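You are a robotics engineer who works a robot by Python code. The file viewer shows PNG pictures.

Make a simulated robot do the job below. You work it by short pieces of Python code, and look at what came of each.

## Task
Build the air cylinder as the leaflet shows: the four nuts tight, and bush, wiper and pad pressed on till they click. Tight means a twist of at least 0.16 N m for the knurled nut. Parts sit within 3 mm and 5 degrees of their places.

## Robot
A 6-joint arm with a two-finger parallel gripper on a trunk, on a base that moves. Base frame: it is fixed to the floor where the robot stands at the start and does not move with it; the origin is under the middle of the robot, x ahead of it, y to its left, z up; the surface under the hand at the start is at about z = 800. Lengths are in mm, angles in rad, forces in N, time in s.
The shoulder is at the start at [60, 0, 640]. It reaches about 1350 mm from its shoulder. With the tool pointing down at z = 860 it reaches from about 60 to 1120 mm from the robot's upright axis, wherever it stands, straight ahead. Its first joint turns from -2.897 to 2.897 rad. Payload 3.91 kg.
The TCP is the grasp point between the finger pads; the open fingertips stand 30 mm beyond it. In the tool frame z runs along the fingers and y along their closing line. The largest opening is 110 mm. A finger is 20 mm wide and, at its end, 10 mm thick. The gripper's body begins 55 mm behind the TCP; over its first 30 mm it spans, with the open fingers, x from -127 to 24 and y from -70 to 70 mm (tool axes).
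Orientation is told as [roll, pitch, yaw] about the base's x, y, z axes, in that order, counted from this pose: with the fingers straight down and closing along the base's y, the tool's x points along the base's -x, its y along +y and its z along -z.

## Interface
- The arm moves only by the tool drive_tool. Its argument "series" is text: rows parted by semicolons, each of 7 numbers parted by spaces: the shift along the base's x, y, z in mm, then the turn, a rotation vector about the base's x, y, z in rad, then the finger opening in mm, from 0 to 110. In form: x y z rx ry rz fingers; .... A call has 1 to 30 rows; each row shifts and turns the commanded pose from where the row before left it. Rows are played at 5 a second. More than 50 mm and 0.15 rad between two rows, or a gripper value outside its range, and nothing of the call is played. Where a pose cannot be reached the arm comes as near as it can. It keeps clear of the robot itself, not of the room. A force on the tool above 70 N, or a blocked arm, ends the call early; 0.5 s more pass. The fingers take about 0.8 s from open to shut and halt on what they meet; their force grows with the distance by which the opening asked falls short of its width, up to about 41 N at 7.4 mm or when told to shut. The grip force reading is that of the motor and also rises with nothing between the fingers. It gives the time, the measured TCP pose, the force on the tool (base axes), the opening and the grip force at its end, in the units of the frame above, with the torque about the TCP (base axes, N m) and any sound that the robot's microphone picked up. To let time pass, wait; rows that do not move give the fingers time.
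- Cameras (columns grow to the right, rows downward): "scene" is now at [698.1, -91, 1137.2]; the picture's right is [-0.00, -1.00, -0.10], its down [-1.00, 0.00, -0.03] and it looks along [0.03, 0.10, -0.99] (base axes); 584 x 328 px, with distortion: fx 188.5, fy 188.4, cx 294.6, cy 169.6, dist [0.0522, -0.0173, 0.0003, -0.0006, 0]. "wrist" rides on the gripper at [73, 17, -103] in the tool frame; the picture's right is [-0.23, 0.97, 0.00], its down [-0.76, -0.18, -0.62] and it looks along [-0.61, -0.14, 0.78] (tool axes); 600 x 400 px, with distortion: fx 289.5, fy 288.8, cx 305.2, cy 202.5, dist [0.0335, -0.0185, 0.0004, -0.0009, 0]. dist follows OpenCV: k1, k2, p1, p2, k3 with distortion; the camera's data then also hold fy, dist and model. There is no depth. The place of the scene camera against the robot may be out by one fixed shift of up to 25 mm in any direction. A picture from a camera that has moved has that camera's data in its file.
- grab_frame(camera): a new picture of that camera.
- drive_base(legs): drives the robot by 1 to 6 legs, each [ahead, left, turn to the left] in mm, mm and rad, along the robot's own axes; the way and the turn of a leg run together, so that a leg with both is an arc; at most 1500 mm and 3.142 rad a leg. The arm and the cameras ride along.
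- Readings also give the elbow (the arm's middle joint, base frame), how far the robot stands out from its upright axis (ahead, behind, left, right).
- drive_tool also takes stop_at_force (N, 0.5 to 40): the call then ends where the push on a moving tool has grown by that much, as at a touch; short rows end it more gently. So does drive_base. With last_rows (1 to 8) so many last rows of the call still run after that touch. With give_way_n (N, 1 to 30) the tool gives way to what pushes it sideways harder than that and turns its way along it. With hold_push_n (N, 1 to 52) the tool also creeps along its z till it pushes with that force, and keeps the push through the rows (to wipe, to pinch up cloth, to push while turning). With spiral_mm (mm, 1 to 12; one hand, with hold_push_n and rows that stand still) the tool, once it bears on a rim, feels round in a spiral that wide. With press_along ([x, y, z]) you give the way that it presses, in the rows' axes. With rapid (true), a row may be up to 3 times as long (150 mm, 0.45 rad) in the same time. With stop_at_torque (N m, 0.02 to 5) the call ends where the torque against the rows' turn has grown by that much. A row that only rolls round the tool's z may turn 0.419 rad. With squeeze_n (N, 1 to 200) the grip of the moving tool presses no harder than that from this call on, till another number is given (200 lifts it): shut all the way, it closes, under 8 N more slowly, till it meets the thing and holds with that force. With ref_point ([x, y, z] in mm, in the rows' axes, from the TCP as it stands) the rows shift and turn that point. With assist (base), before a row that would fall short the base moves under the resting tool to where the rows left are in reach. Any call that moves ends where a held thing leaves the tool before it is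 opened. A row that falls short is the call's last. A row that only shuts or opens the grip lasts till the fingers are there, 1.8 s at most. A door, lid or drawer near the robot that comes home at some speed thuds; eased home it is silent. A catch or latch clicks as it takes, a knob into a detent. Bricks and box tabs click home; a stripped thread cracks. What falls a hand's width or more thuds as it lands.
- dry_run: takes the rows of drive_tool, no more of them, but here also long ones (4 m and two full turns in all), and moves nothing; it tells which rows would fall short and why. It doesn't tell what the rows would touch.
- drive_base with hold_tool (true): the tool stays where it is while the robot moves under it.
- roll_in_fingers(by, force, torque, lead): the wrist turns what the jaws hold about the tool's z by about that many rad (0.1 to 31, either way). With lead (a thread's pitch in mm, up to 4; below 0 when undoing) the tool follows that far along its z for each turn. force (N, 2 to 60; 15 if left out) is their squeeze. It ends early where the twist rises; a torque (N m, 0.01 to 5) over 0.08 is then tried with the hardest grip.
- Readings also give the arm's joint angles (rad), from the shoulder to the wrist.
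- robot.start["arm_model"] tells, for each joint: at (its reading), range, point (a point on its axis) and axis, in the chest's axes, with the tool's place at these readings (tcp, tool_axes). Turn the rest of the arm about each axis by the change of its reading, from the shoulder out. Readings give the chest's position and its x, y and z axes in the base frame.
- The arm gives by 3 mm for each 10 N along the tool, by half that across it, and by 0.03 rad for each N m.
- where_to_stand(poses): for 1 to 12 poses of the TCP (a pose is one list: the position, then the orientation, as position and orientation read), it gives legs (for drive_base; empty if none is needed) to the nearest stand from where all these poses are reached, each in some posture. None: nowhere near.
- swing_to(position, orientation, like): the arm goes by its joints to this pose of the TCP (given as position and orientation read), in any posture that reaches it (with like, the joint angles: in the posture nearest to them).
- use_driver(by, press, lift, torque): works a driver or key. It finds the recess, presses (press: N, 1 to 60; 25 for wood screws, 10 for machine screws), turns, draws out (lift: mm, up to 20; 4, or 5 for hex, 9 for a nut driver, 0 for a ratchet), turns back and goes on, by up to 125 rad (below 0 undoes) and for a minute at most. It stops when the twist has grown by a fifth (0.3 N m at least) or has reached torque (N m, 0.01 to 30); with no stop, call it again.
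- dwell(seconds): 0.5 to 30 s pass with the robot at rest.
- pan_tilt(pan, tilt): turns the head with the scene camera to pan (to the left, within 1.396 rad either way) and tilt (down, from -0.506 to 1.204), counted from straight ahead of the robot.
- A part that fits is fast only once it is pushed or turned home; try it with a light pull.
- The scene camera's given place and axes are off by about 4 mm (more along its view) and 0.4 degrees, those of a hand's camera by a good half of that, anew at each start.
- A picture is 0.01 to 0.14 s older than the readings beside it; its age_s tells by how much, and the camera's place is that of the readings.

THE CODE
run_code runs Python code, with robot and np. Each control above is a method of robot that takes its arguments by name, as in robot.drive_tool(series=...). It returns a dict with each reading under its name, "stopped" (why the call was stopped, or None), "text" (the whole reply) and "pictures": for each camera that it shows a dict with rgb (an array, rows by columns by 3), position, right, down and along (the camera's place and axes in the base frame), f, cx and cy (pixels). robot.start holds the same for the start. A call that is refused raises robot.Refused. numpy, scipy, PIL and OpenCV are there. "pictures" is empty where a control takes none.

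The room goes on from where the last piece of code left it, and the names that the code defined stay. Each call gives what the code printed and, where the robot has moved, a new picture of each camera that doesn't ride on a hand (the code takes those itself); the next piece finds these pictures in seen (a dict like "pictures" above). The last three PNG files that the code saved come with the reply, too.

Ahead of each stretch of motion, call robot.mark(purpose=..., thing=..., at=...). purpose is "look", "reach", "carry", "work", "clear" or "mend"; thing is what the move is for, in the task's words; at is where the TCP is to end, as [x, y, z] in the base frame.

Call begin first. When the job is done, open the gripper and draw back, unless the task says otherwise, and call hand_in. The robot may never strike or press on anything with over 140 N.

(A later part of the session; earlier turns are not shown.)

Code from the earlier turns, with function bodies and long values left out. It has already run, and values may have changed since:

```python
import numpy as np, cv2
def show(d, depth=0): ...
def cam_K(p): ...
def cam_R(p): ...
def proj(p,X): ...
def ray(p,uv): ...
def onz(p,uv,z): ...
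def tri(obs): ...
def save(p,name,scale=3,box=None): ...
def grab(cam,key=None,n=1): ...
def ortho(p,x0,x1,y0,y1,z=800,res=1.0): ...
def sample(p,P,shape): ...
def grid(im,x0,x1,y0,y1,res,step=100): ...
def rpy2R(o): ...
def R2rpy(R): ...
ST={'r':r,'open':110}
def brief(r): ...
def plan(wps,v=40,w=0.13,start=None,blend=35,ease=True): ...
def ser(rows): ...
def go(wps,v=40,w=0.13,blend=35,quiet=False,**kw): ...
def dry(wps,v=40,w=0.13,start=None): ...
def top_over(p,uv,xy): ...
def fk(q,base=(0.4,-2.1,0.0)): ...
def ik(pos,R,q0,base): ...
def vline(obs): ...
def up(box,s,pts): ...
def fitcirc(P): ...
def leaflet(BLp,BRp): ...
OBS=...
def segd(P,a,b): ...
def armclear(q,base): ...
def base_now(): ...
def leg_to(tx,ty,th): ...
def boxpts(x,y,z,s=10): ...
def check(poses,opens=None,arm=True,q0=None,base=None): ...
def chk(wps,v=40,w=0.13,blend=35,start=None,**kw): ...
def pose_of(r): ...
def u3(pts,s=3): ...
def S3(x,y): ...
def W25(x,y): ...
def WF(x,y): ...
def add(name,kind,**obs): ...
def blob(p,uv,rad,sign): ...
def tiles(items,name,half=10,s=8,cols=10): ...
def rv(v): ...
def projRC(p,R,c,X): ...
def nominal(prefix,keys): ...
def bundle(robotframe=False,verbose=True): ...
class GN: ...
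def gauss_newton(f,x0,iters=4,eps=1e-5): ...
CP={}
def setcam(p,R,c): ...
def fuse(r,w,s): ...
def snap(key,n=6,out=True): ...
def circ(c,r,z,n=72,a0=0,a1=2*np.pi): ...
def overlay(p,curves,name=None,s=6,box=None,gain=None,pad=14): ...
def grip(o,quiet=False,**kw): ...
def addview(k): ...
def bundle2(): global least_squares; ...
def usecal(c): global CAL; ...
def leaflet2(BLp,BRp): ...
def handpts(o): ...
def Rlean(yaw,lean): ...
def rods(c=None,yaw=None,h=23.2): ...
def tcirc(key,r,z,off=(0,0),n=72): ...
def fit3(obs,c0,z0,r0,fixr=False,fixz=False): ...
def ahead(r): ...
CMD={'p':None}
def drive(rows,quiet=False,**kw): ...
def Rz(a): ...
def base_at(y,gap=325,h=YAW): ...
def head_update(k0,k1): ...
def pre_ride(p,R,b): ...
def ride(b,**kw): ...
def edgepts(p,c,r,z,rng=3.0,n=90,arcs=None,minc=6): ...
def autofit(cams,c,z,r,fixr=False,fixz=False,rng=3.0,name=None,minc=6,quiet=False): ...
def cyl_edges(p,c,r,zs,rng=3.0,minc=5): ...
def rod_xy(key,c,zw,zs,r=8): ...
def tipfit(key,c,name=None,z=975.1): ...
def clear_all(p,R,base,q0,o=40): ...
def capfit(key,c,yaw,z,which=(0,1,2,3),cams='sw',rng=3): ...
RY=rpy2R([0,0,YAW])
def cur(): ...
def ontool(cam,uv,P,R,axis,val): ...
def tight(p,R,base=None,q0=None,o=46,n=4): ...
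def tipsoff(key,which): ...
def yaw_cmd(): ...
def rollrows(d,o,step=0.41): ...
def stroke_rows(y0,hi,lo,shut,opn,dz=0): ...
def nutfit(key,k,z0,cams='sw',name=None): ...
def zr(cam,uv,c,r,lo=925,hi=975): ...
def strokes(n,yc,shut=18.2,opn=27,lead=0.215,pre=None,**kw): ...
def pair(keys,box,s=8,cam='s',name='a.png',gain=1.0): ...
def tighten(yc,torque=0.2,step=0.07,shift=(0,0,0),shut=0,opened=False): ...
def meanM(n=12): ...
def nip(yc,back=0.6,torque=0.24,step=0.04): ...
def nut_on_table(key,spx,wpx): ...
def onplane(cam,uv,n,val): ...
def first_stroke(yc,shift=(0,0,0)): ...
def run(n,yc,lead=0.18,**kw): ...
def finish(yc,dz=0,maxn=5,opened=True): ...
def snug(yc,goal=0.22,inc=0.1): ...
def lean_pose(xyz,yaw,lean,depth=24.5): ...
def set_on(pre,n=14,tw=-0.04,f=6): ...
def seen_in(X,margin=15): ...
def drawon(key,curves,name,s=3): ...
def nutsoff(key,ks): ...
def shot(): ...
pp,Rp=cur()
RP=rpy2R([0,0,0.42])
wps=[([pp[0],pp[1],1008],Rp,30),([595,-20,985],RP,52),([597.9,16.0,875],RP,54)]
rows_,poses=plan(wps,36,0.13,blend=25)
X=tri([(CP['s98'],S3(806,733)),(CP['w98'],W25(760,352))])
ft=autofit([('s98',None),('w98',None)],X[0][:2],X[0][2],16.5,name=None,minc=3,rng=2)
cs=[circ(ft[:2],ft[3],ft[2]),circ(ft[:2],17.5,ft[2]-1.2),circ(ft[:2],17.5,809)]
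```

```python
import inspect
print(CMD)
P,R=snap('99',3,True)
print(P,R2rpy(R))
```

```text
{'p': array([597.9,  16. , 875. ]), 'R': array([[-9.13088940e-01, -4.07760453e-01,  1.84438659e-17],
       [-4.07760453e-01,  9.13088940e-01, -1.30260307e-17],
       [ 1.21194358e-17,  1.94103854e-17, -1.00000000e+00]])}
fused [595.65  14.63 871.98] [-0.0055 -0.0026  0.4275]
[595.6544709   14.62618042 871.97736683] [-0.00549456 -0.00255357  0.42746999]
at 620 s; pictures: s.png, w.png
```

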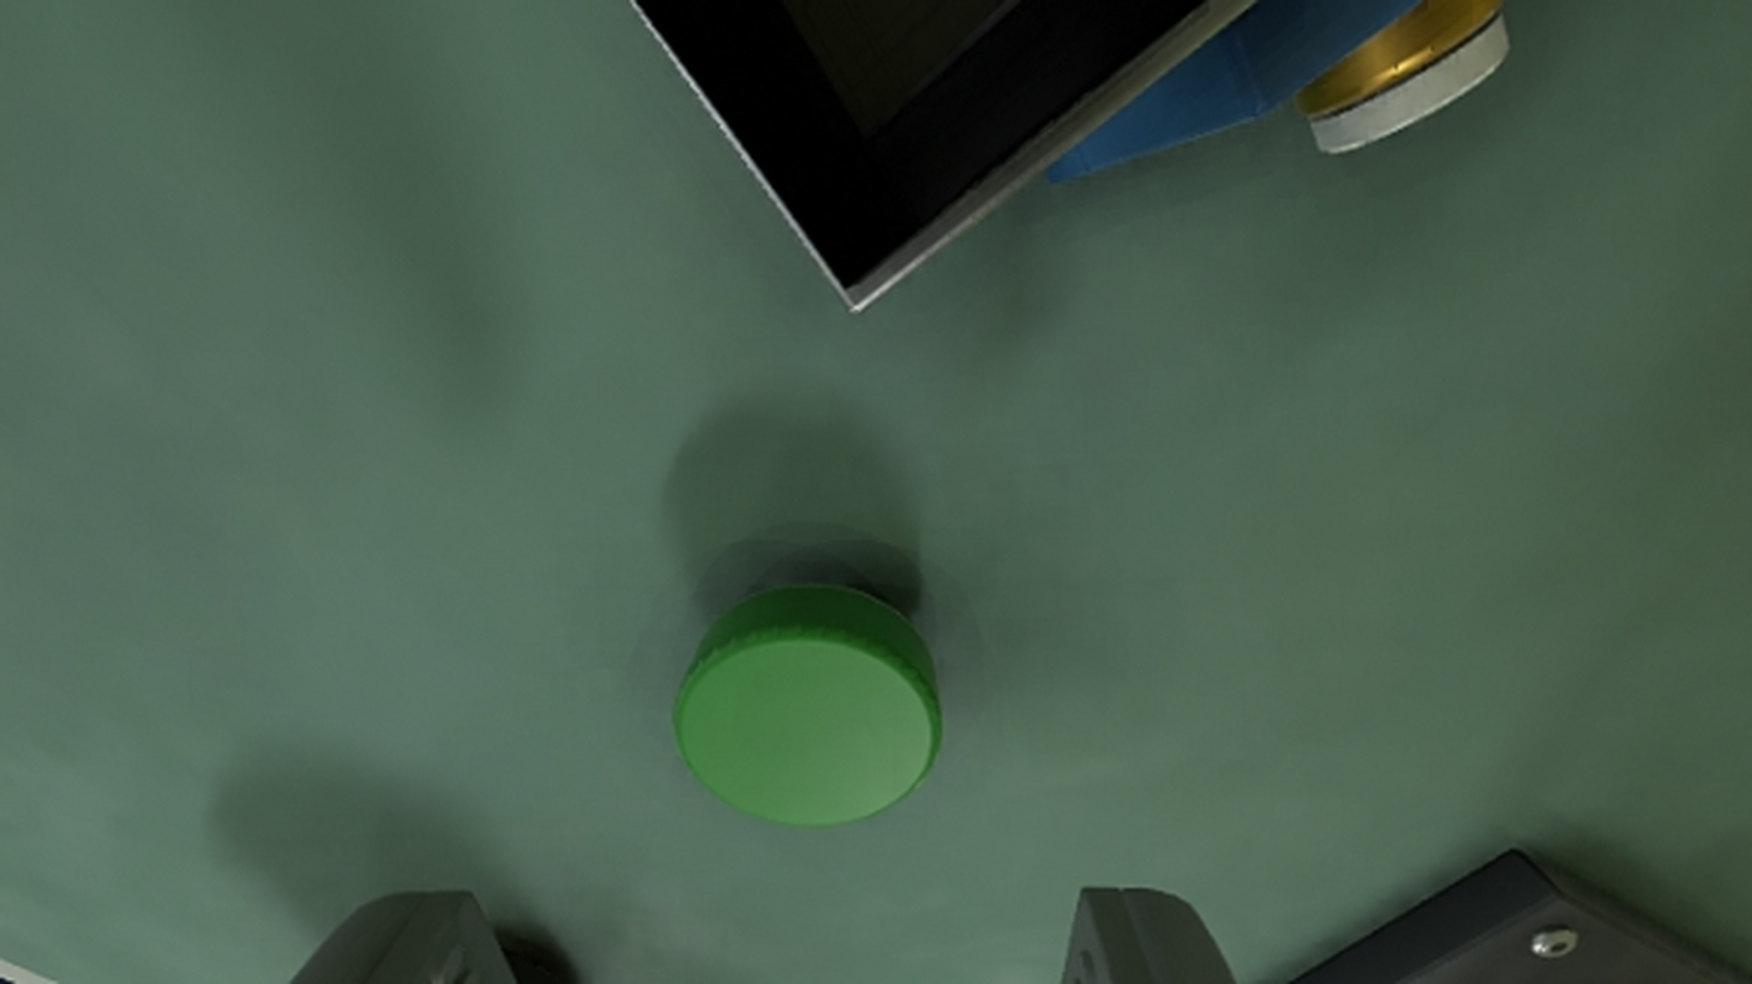

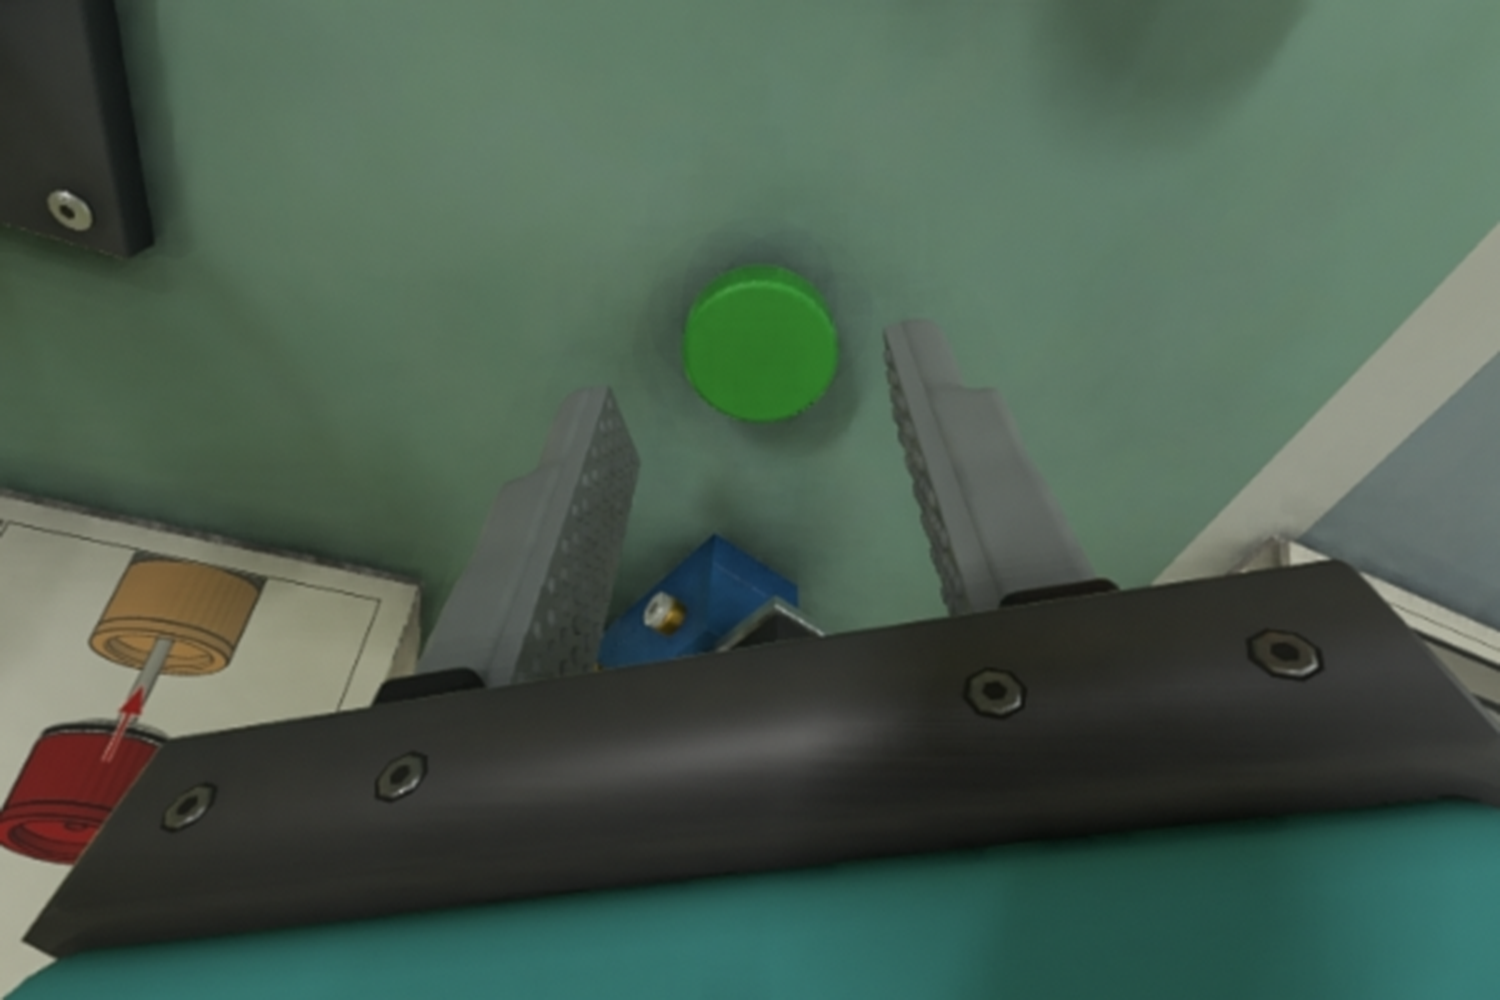

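```python
for k in ('s99','w99'):
    c=CP[k]; print(k,{a:np.round(c[a],3) for a in ('position','along','down','right')}, 'tool frame',np.round(R.T@(np.array(c['position'])-P),1))
f=autofit([('s99',None),('w99',None)],(597.6,16.2),818.3,17,name='f.png')
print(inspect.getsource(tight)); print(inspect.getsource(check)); print(OBS)
print(ST['r']['text'])
```

```text
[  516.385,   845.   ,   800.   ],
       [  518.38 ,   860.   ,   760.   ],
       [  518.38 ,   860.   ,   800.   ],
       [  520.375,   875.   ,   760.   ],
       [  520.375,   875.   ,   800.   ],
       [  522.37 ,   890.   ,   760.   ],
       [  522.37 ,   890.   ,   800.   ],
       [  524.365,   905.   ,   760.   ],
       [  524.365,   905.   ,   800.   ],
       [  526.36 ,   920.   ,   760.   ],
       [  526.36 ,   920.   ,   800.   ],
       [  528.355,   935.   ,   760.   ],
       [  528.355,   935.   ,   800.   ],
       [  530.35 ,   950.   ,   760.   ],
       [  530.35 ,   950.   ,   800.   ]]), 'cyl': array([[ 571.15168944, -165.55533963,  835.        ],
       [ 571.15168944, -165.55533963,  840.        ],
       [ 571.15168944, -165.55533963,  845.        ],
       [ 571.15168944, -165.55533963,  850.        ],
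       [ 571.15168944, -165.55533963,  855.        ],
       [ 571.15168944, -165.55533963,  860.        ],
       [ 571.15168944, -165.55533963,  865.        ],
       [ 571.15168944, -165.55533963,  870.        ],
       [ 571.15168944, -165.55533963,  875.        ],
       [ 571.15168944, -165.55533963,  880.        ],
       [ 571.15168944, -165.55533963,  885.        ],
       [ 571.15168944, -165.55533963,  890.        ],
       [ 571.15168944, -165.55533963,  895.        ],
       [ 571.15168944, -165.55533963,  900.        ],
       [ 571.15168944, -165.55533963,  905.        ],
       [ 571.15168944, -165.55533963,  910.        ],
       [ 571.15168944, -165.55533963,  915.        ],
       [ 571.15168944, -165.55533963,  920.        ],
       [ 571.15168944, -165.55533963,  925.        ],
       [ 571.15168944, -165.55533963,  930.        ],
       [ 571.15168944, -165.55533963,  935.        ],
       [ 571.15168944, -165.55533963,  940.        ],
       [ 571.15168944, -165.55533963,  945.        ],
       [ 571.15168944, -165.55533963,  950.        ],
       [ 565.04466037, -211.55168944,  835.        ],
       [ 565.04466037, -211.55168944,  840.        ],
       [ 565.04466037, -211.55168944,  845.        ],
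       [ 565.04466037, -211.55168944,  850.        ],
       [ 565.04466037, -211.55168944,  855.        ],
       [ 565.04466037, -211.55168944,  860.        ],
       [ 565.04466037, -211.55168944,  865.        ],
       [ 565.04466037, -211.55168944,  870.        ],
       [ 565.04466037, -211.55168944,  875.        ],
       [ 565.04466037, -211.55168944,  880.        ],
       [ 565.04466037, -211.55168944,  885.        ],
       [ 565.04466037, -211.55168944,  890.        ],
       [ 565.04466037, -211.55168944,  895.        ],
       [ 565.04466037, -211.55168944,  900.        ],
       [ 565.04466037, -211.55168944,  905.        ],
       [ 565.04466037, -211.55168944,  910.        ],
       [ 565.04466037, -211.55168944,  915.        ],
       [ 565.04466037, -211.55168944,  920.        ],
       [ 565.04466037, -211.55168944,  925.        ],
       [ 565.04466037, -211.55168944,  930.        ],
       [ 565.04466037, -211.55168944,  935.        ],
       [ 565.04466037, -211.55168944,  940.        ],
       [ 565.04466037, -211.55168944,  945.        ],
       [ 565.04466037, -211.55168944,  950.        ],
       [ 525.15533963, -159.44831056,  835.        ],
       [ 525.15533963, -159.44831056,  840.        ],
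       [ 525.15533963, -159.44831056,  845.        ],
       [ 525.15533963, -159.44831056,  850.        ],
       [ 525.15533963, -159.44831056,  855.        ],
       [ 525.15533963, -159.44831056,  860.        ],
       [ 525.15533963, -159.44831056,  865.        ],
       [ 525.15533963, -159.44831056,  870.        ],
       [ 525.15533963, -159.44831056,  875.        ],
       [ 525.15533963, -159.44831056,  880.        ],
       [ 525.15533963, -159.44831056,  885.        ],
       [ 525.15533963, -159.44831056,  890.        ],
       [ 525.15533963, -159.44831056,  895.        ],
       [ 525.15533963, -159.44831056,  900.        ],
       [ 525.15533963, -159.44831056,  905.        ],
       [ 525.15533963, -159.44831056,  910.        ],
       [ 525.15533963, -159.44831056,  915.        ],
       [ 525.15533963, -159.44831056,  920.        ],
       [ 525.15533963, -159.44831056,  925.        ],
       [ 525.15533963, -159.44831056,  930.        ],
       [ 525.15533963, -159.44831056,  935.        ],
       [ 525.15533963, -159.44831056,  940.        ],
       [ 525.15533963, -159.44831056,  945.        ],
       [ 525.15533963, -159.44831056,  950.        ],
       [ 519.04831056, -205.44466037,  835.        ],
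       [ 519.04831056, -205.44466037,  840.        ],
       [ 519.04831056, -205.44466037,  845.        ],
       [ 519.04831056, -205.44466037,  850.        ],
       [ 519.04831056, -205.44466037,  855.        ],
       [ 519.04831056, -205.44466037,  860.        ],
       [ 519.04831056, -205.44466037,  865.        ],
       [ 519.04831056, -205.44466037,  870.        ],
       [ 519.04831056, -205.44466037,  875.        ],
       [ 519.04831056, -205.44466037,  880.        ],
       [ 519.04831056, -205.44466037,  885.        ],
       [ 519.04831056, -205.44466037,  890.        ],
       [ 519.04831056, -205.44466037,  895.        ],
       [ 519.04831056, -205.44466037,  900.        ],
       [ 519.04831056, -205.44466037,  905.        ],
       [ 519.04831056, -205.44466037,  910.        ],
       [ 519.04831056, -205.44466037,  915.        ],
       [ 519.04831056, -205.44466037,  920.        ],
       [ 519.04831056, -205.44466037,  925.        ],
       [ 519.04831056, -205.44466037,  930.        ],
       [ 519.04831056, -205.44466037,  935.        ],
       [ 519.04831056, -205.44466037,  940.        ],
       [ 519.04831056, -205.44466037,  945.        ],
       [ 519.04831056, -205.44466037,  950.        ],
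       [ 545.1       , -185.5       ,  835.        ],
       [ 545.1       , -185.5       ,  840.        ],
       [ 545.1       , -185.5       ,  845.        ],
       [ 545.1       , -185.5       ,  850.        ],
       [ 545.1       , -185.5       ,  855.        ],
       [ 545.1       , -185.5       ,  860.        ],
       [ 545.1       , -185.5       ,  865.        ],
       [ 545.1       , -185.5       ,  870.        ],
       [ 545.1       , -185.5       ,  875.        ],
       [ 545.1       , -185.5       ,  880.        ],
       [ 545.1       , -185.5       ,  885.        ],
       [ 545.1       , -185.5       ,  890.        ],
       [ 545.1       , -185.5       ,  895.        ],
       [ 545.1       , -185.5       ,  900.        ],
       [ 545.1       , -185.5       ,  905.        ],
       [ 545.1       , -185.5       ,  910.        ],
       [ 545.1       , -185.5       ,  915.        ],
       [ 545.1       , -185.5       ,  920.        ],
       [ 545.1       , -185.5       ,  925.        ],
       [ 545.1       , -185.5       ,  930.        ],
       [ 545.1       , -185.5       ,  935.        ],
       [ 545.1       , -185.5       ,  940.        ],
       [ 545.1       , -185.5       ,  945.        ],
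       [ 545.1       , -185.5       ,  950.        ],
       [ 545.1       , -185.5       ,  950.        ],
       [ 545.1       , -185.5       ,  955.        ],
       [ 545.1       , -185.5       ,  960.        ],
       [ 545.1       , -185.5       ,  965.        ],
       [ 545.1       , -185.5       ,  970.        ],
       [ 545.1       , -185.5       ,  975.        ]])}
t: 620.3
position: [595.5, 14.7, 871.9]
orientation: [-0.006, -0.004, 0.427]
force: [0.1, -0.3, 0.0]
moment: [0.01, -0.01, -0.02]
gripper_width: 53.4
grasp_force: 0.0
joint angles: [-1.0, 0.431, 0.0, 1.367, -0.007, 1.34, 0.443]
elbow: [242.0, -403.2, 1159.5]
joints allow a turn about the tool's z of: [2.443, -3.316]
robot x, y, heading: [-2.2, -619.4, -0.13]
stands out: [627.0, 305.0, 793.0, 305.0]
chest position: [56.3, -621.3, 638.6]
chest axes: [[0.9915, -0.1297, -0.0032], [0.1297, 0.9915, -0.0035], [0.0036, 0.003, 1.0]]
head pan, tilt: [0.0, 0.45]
at 620 s; pictures: f.png
```

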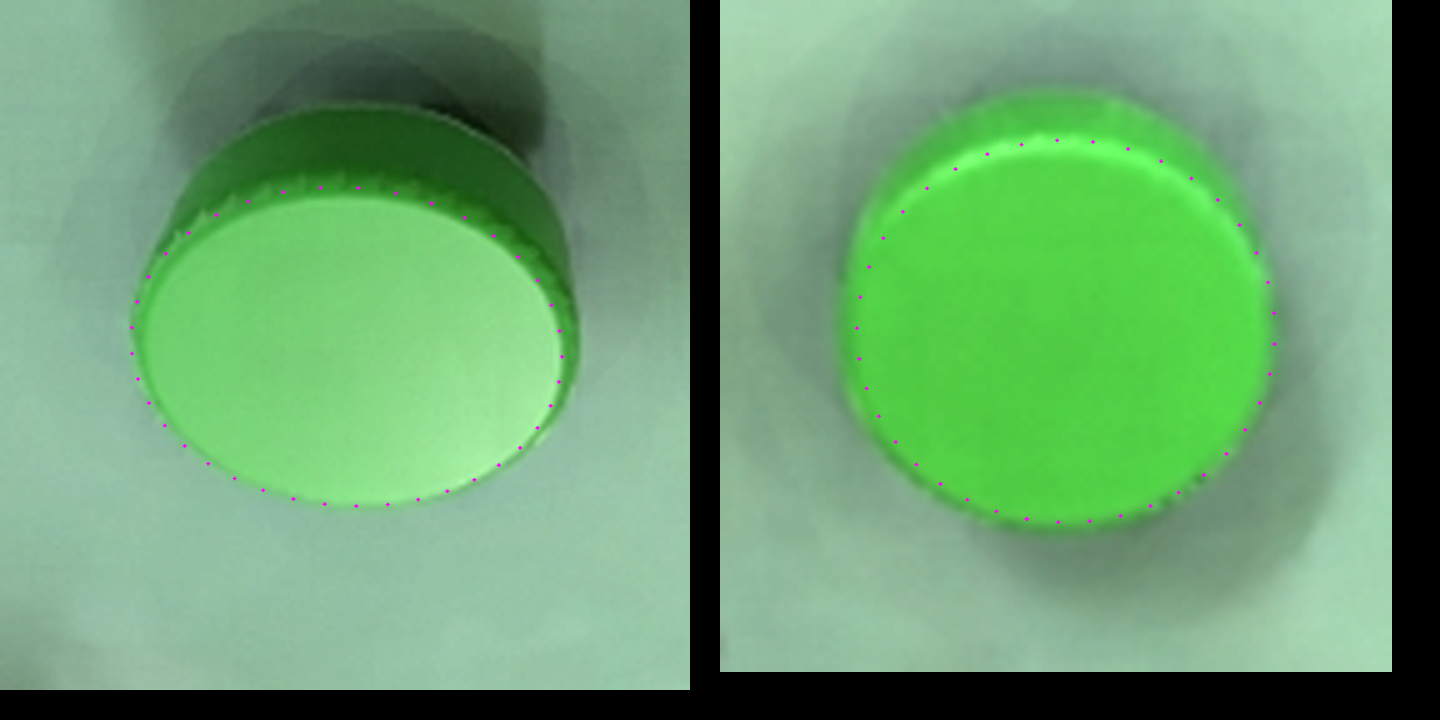

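```python
for k in ('s99','w99'):
    c=CP[k]; print(k,{a:np.round(c[a],3) for a in ('position','along','down','right')}, 'tool frame',np.round(R.T@(np.array(c['position'])-P),1))
print(f)
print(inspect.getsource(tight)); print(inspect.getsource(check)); print(list(OBS))
c=tri([(CP['s99'],S3(857,311)),(CP['w99'],W25(779,599))]) if False else None
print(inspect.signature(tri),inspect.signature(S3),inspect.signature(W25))
```

```text
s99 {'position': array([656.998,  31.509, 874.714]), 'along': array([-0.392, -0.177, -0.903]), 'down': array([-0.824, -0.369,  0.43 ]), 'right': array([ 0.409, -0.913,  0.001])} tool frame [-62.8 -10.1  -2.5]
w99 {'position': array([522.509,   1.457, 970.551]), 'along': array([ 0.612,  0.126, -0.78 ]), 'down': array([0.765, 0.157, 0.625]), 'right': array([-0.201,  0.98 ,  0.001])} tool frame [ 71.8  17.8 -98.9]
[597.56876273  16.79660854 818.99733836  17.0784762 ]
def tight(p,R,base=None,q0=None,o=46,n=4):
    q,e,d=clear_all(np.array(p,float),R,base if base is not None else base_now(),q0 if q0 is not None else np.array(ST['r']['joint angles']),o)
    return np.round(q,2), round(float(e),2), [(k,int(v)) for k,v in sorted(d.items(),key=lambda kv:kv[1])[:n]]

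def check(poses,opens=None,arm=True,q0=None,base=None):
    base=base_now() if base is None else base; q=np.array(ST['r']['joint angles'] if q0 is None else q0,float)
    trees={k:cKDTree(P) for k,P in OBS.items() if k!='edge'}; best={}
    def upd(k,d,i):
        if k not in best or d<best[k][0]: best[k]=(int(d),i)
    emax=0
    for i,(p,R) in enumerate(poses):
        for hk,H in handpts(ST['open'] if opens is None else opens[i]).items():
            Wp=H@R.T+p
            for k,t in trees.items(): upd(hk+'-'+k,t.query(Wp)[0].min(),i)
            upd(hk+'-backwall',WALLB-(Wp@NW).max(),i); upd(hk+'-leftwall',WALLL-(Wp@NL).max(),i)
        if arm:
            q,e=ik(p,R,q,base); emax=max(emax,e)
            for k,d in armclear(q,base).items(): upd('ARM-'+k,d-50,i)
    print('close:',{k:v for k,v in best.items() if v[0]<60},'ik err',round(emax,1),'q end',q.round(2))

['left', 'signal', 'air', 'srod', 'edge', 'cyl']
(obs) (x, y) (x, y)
at 620 s; pictures: none, as the robot has not moved
```

```python
tgt=np.array([598.4,17.0,840.0])
wps=[((598.2,16.7,853),rpy2R([0,0,-0.05]),52),(tgt,RY,48)]
chk(wps,v=12,w=0.12,blend=6)
robot.mark(purpose='reach',thing='pad',at=[597.6,16.5,838])
r=go(wps,v=12,w=0.12,blend=6)
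P,R=snap('100',4,True)
f=autofit([('s100',None),('w100',None)],(597.6,16.5),818.7,17,name='f.png')
print('pad in tool',(R.T@(np.array([f[0],f[1],f[2]])-P)).round(2))
```

```text
8 rows
close: {} ik err 0.0 q end [-1.    0.45  0.    1.4   0.    1.29  1.  ]
t 622.4 pos [596.6, 16.0, 838.5] ori [0.001, -0.001, -0.123] F [-0.3, -0.2, -0.9] M [0.02, -0.04, -0.01] w 48.0 g 0.1 stop None
    joint angles: [-0.998, 0.445, 0.0, 1.41, -0.002, 1.281, 0.995]
    joints allow a turn about the tool's z of: [1.92, -4.014]
    actual-cmd [-1.8 -1.  -1.5] [ 0.0009 -0.0011  0.009 ]
fused [596.56  16.62 837.14] [ 0.0003 -0.0013 -0.1244]
fit [5.2756e+02 4.3110e+01 9.3567e+02 3.0000e-02] med 0.0 [90]
pad in tool [ 71.63  17.76 -98.62]
at 622 s; pictures: scene, s.png, w.png, f.png
```

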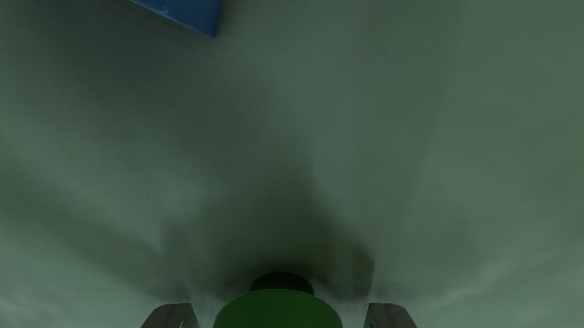

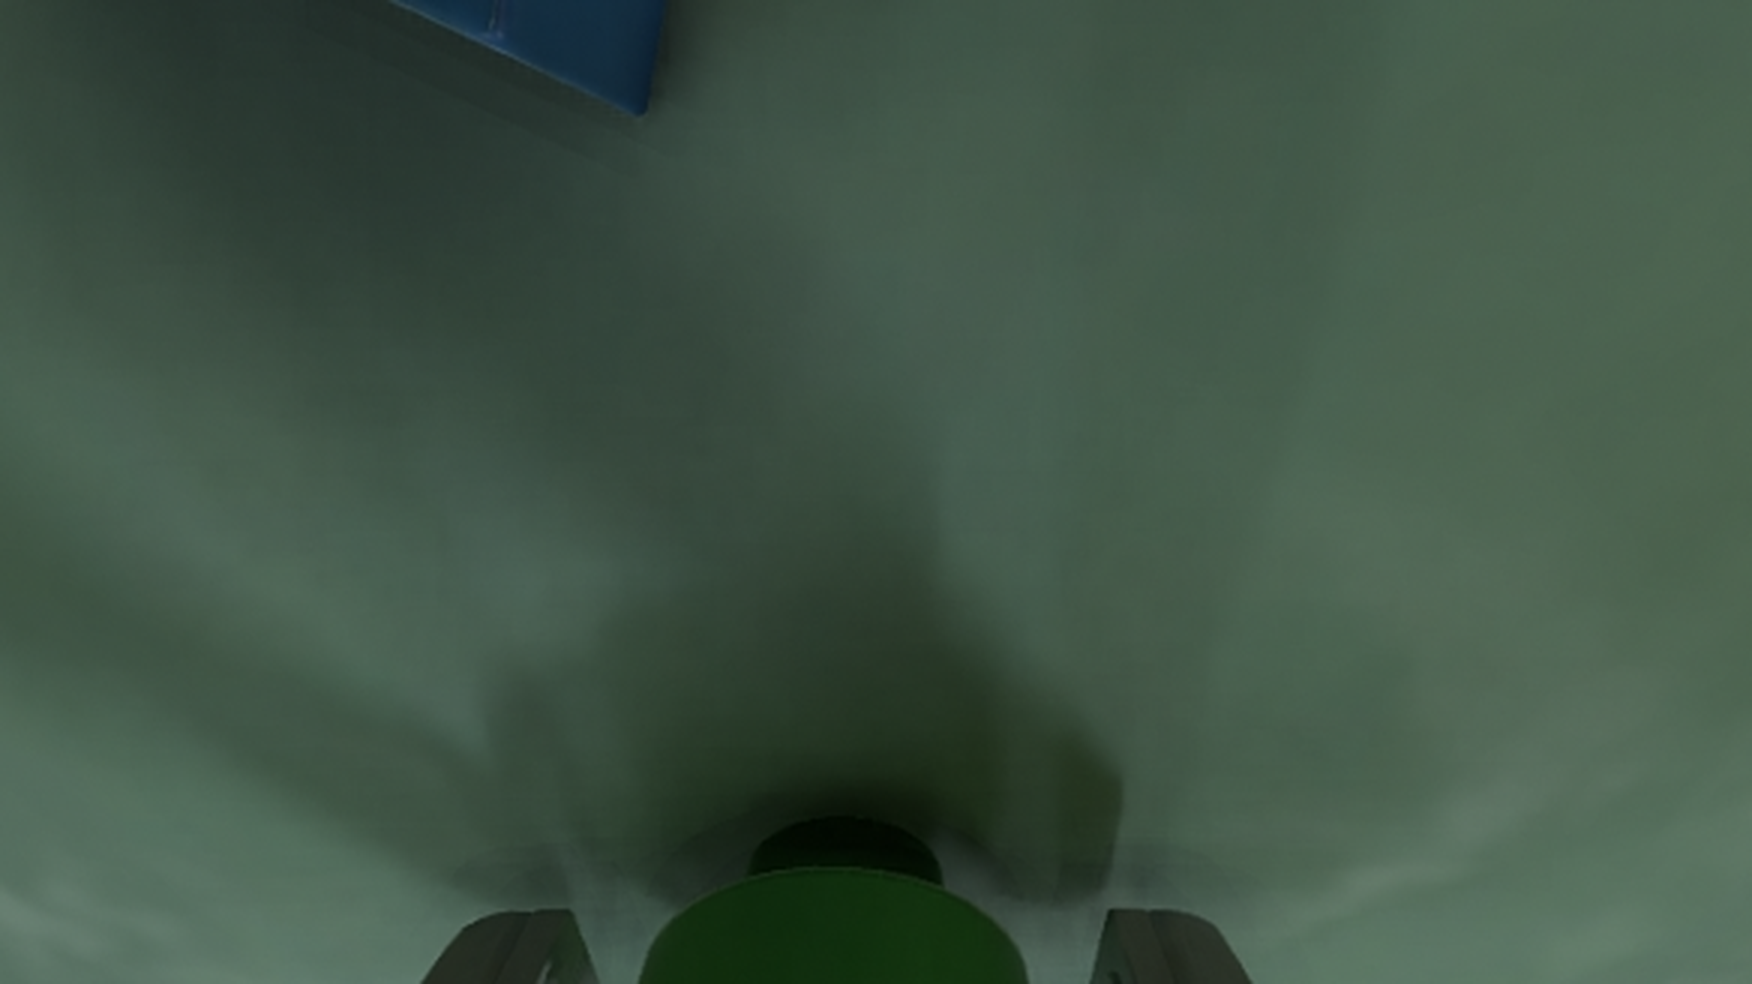

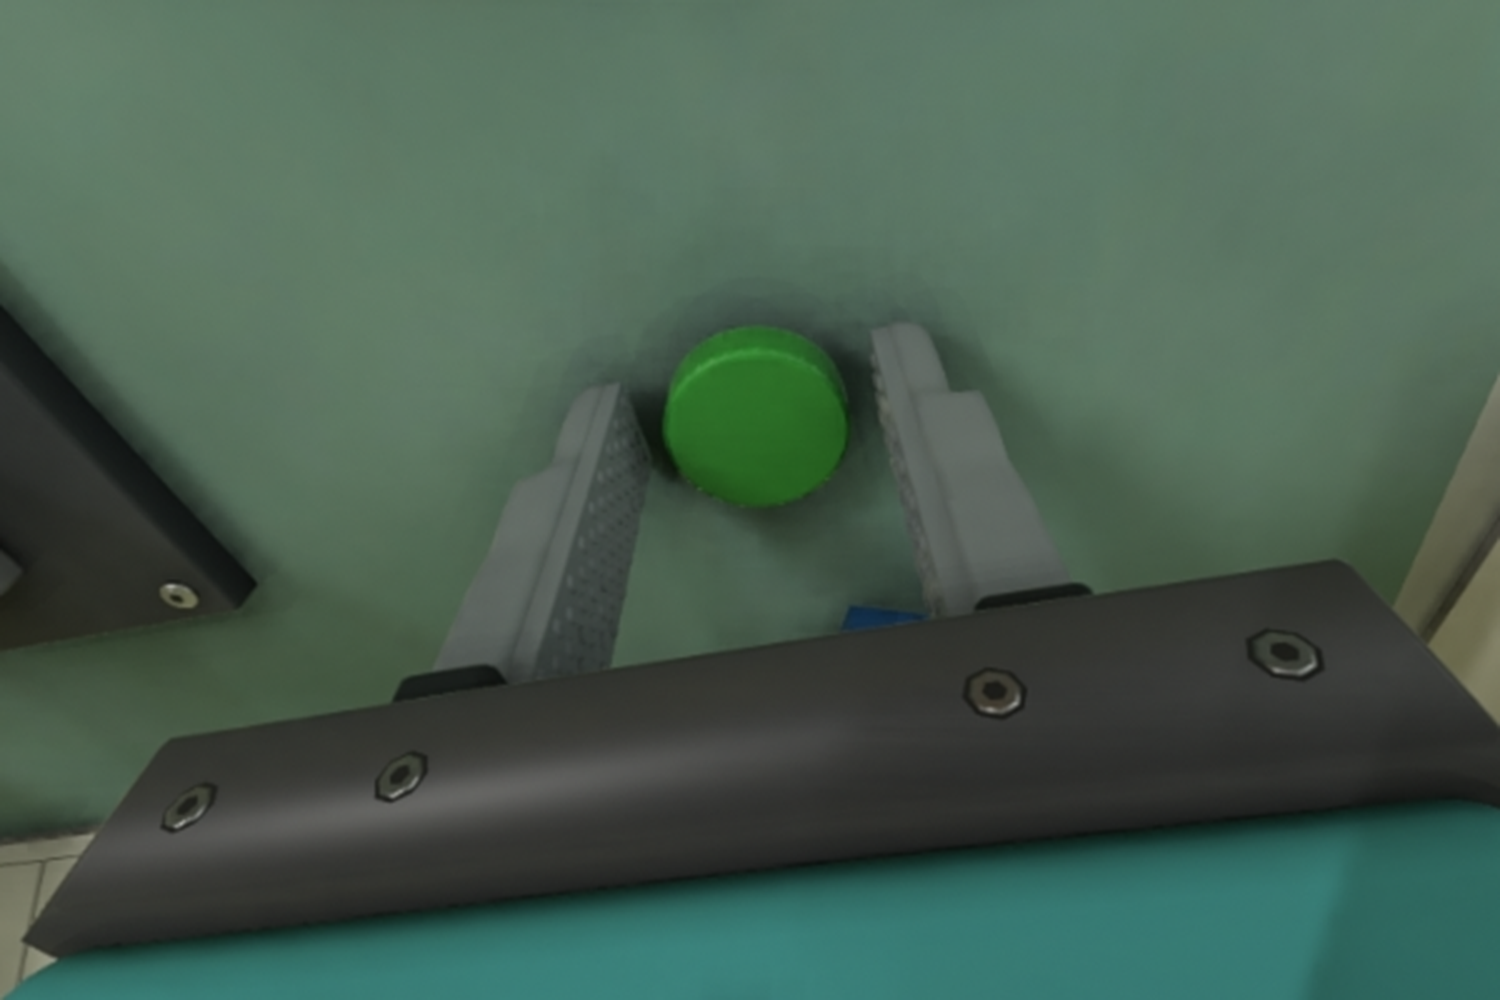

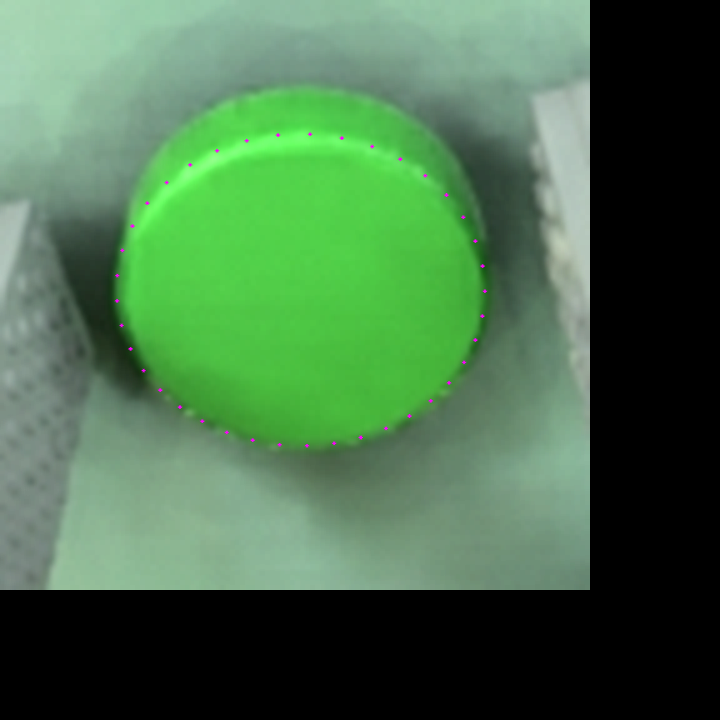

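```python
f=autofit([('w100',None)],(597.6,16.5),818.0,17.5,fixz=True); print('pad in tool before',(R.T@(f[:3]-P)).round(2))
robot.mark(purpose='reach',thing='pad',at=[597.0,16.5,838])
r=grip(0)
P,R=snap('101',5,True)
f=autofit([('w101',None)],(597.4,16.5),818.0,17.5,fixz=True,name='f.png'); print('pad in tool after',(R.T@(f[:3]-P)).round(2))
```

```text
fit [598.28  16.37 818.    17.72] med 0.13 [90]
pad in tool before [-1.71 -0.04 19.14]
t 622.9 pos [596.5, 15.9, 838.5] ori [-0.001, 0.001, -0.123] F [0.2, 0.6, -1.0] M [-0.03, -0.01, -0.03] w 34.3 g 40.8 stop None
    mean force: [0.11, 0.2, -0.07]
    joint angles: [-0.998, 0.445, 0.0, 1.408, -0.002, 1.285, 0.995]
    joints allow a turn about the tool's z of: [1.92, -4.014]
    actual-cmd [-1.9 -1.1 -1.5] [-0.0009  0.0011  0.009 ]
fused [597.07  16.46 837.54] [-0.0016  0.0007 -0.1241]
fit [599.27  15.82 818.    17.99] med 0.1 [89]
pad in tool after [-2.27 -0.33 19.54]
at 623 s; pictures: scene, s.png, w.png, f.png
```

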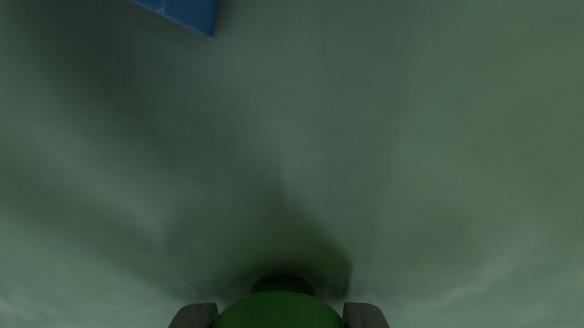

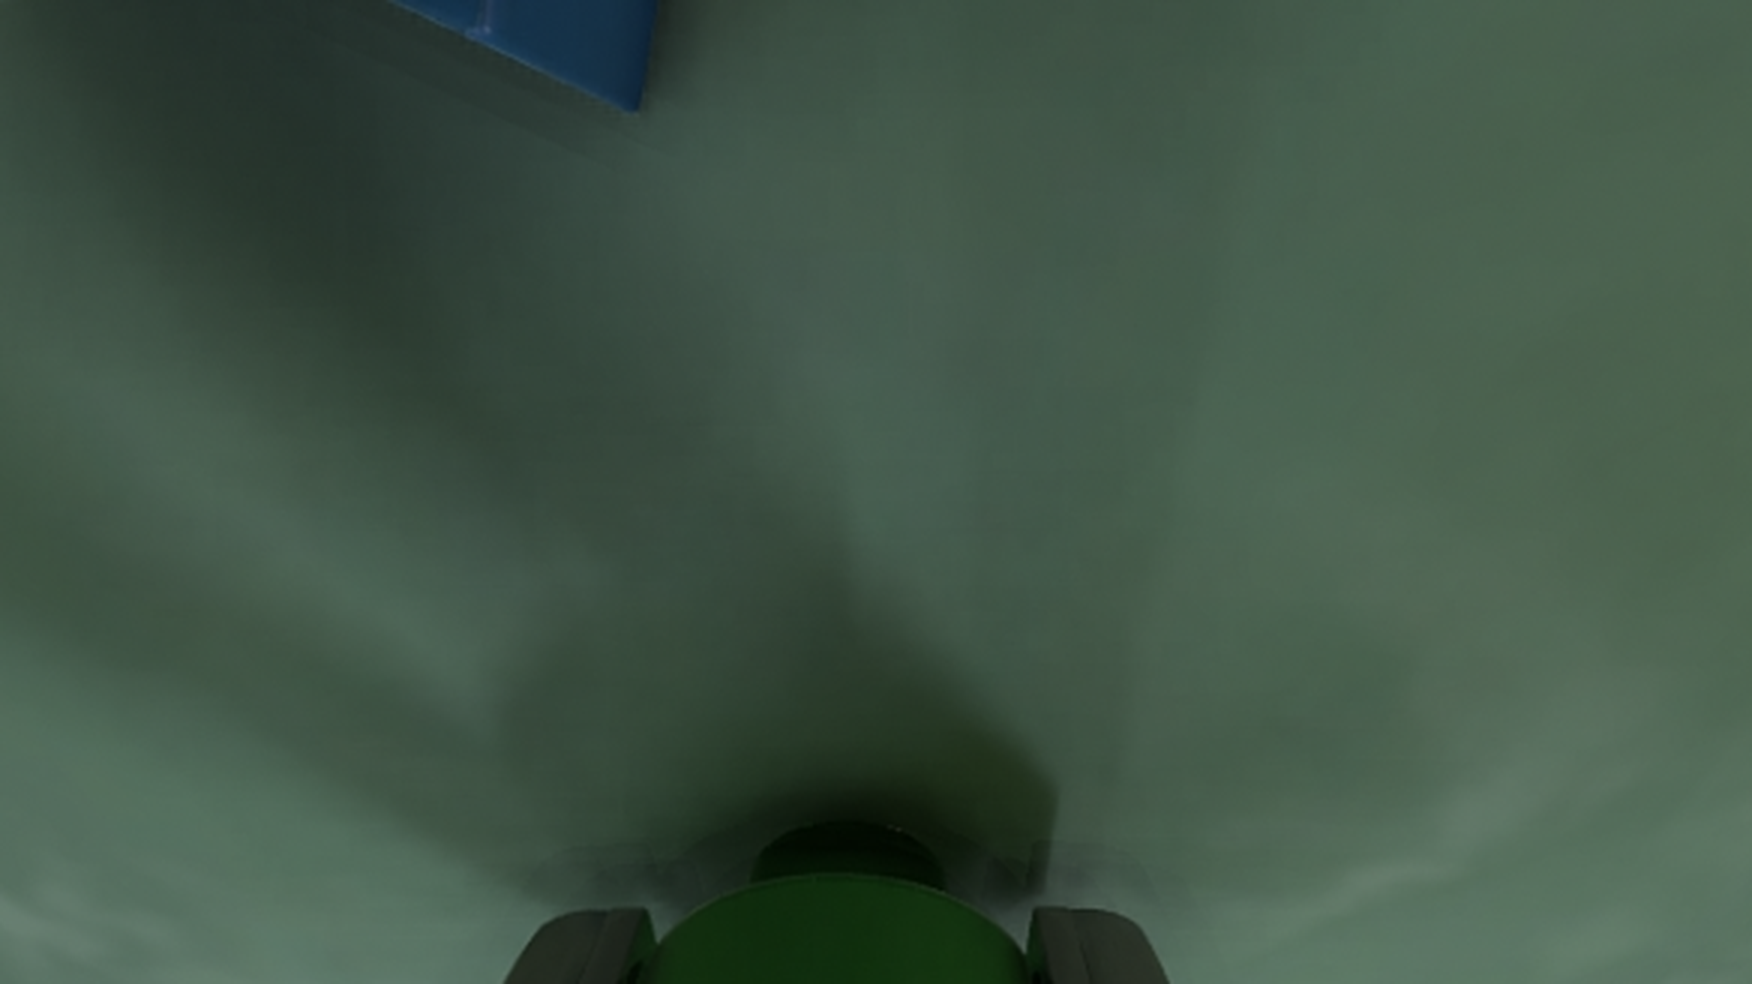

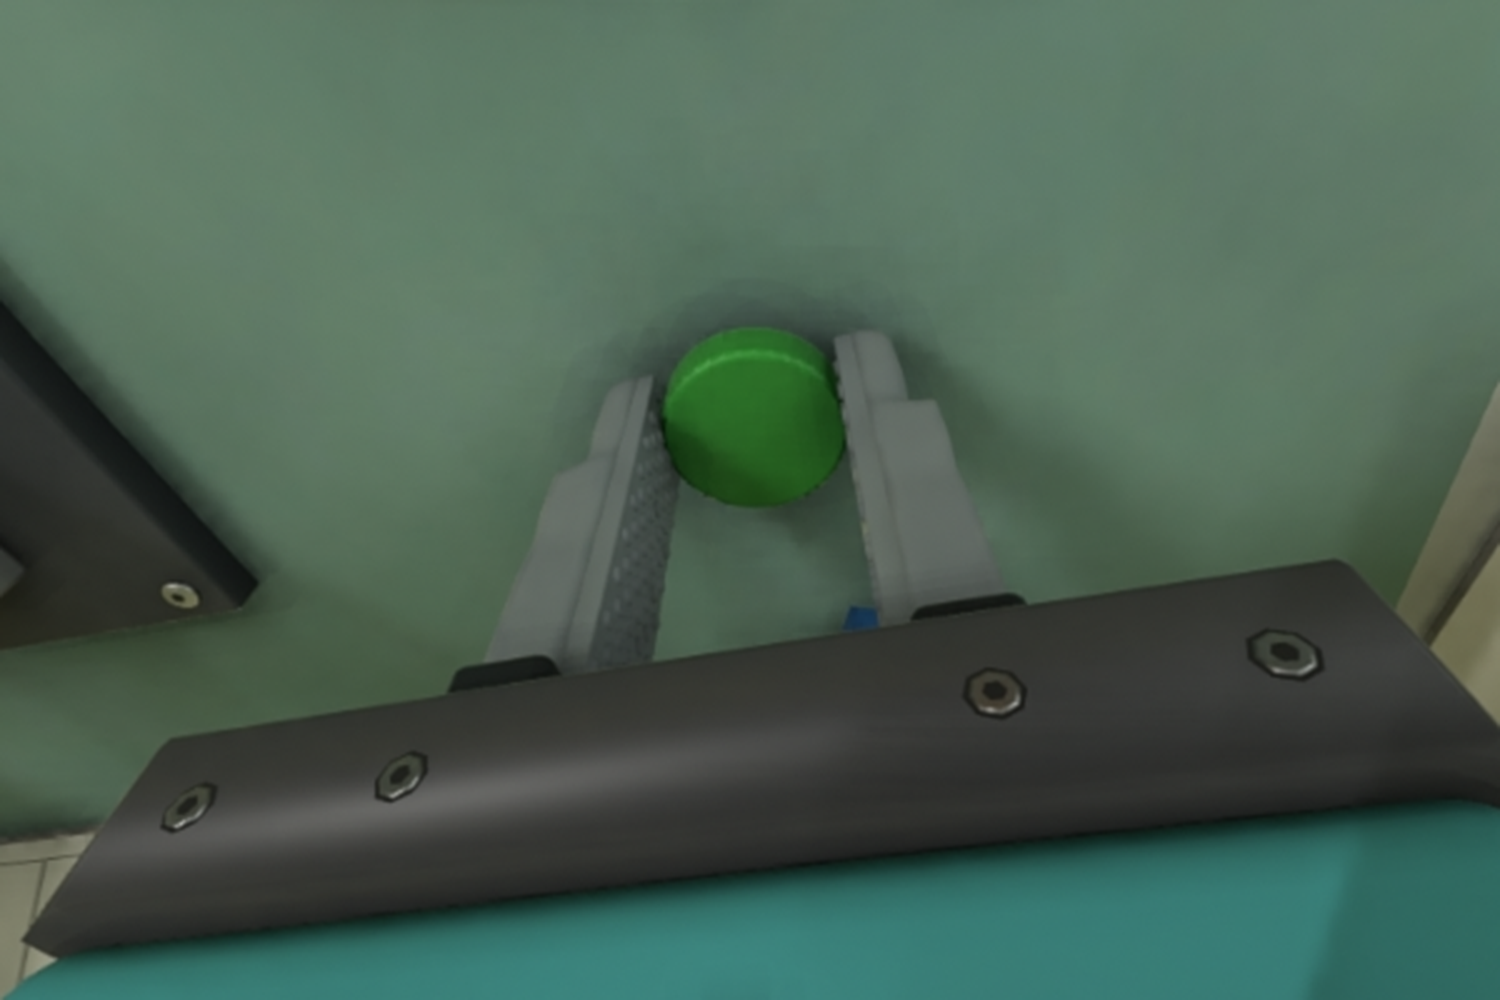

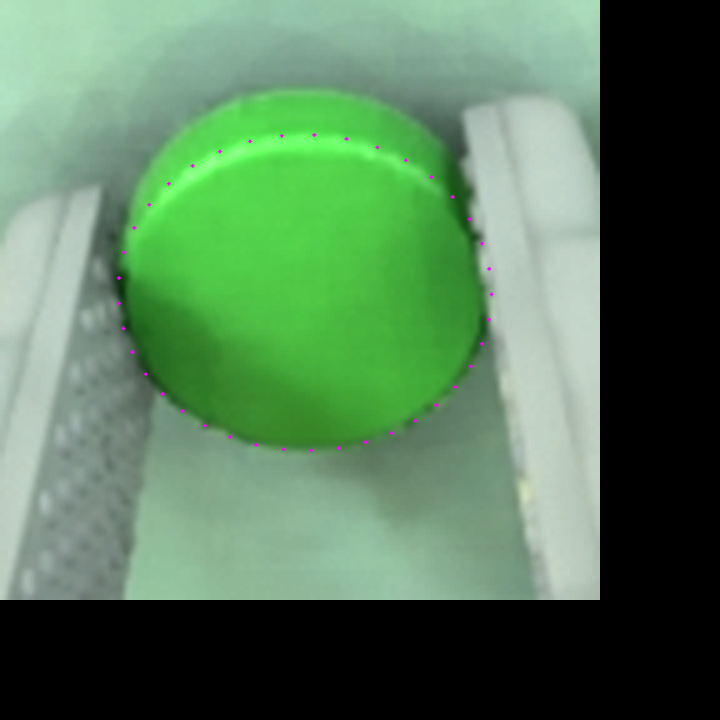

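```python
HB=np.array([-1.3,-0.1,37.5])
ROD=np.array([545.1,-185.7])
hov=np.array([ROD[0],ROD[1],984.0])-RY@HB
print(hov)
wps=[((597,12,900),RY,0),((575,-80,1032),RY,0),((hov[0]+0.5,hov[1]+2,1036),RY,0),(hov,RY,0)]
rows=chk(wps,v=34,w=0.13,blend=40)
_,poses=plan(wps,34,0.13,blend=40)
for p_,R_ in poses: print((p_+R_@HB).round(1))
print(robot.dry_run(series=';'.join(' '.join('%.4f'%x for x in w) for w in rows))['text'][:300])
```

```text
[ 543.82447087 -185.42976783 1021.5       ]
13 rows
close: {'fing-cyl': (16, 12)} ik err 0.0 q end [-0.86  0.1   0.    1.55  0.    1.49  0.86]
[599.4  15.9 812.8]
[598.9  14.1 833.8]
[597.2   7.2 863.4]
[593.7  -7.5 890.1]
[589.4 -25.3 915.6]
[585.2 -43.  941.1]
[580.9 -60.9 966.5]
[575.4 -82.  985.5]
[ 568.1 -107.9  994.9]
[ 559.3 -137.6  996.7]
[ 550.4 -167.7  997.9]
[ 545.5 -184.   993.9]
[ 545.1 -185.7  984. ]
every row is in reach
at 623 s; pictures: scene
```

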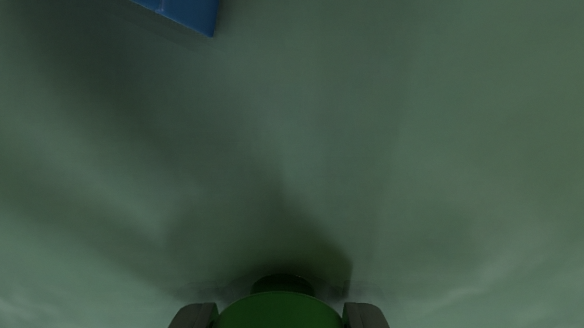

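```python
hov=np.array([ROD[0],ROD[1],985.0])-RY@HB
wps=[((597,12,900),RY,0),((575,-80,1032),RY,0),((hov[0]+0.5,hov[1]+2,1037),RY,0),(hov,RY,0)]
robot.mark(purpose='carry',thing='pad',at=[float(hov[0]),float(hov[1]),1003.0])
r=go(wps,v=32,w=0.13,blend=40)
P,R=snap('102',6,True)
print('pad bottom',(P+R@HB).round(2))
```

```text
t 625.9 pos [546.7, -184.8, 1021.0] ori [-0.001, 0.001, -0.123] F [-0.1, -0.4, -0.1] M [0.03, 0.02, 0.03] w 34.3 g 40.9 stop None
    joint angles: [-0.86, 0.103, 0.0, 1.545, -0.002, 1.492, 0.855]
    joints allow a turn about the tool's z of: [2.094, -3.84]
    actual-cmd [ 2.9  0.6 -1.5] [-0.0009  0.0011  0.009 ]
fused [ 545.85 -184.47 1020.53] [-0.0014  0.0013 -0.1242]
pad bottom [ 547.07 -184.77  983.03]
at 626 s; pictures: scene, s.png, w.png
```

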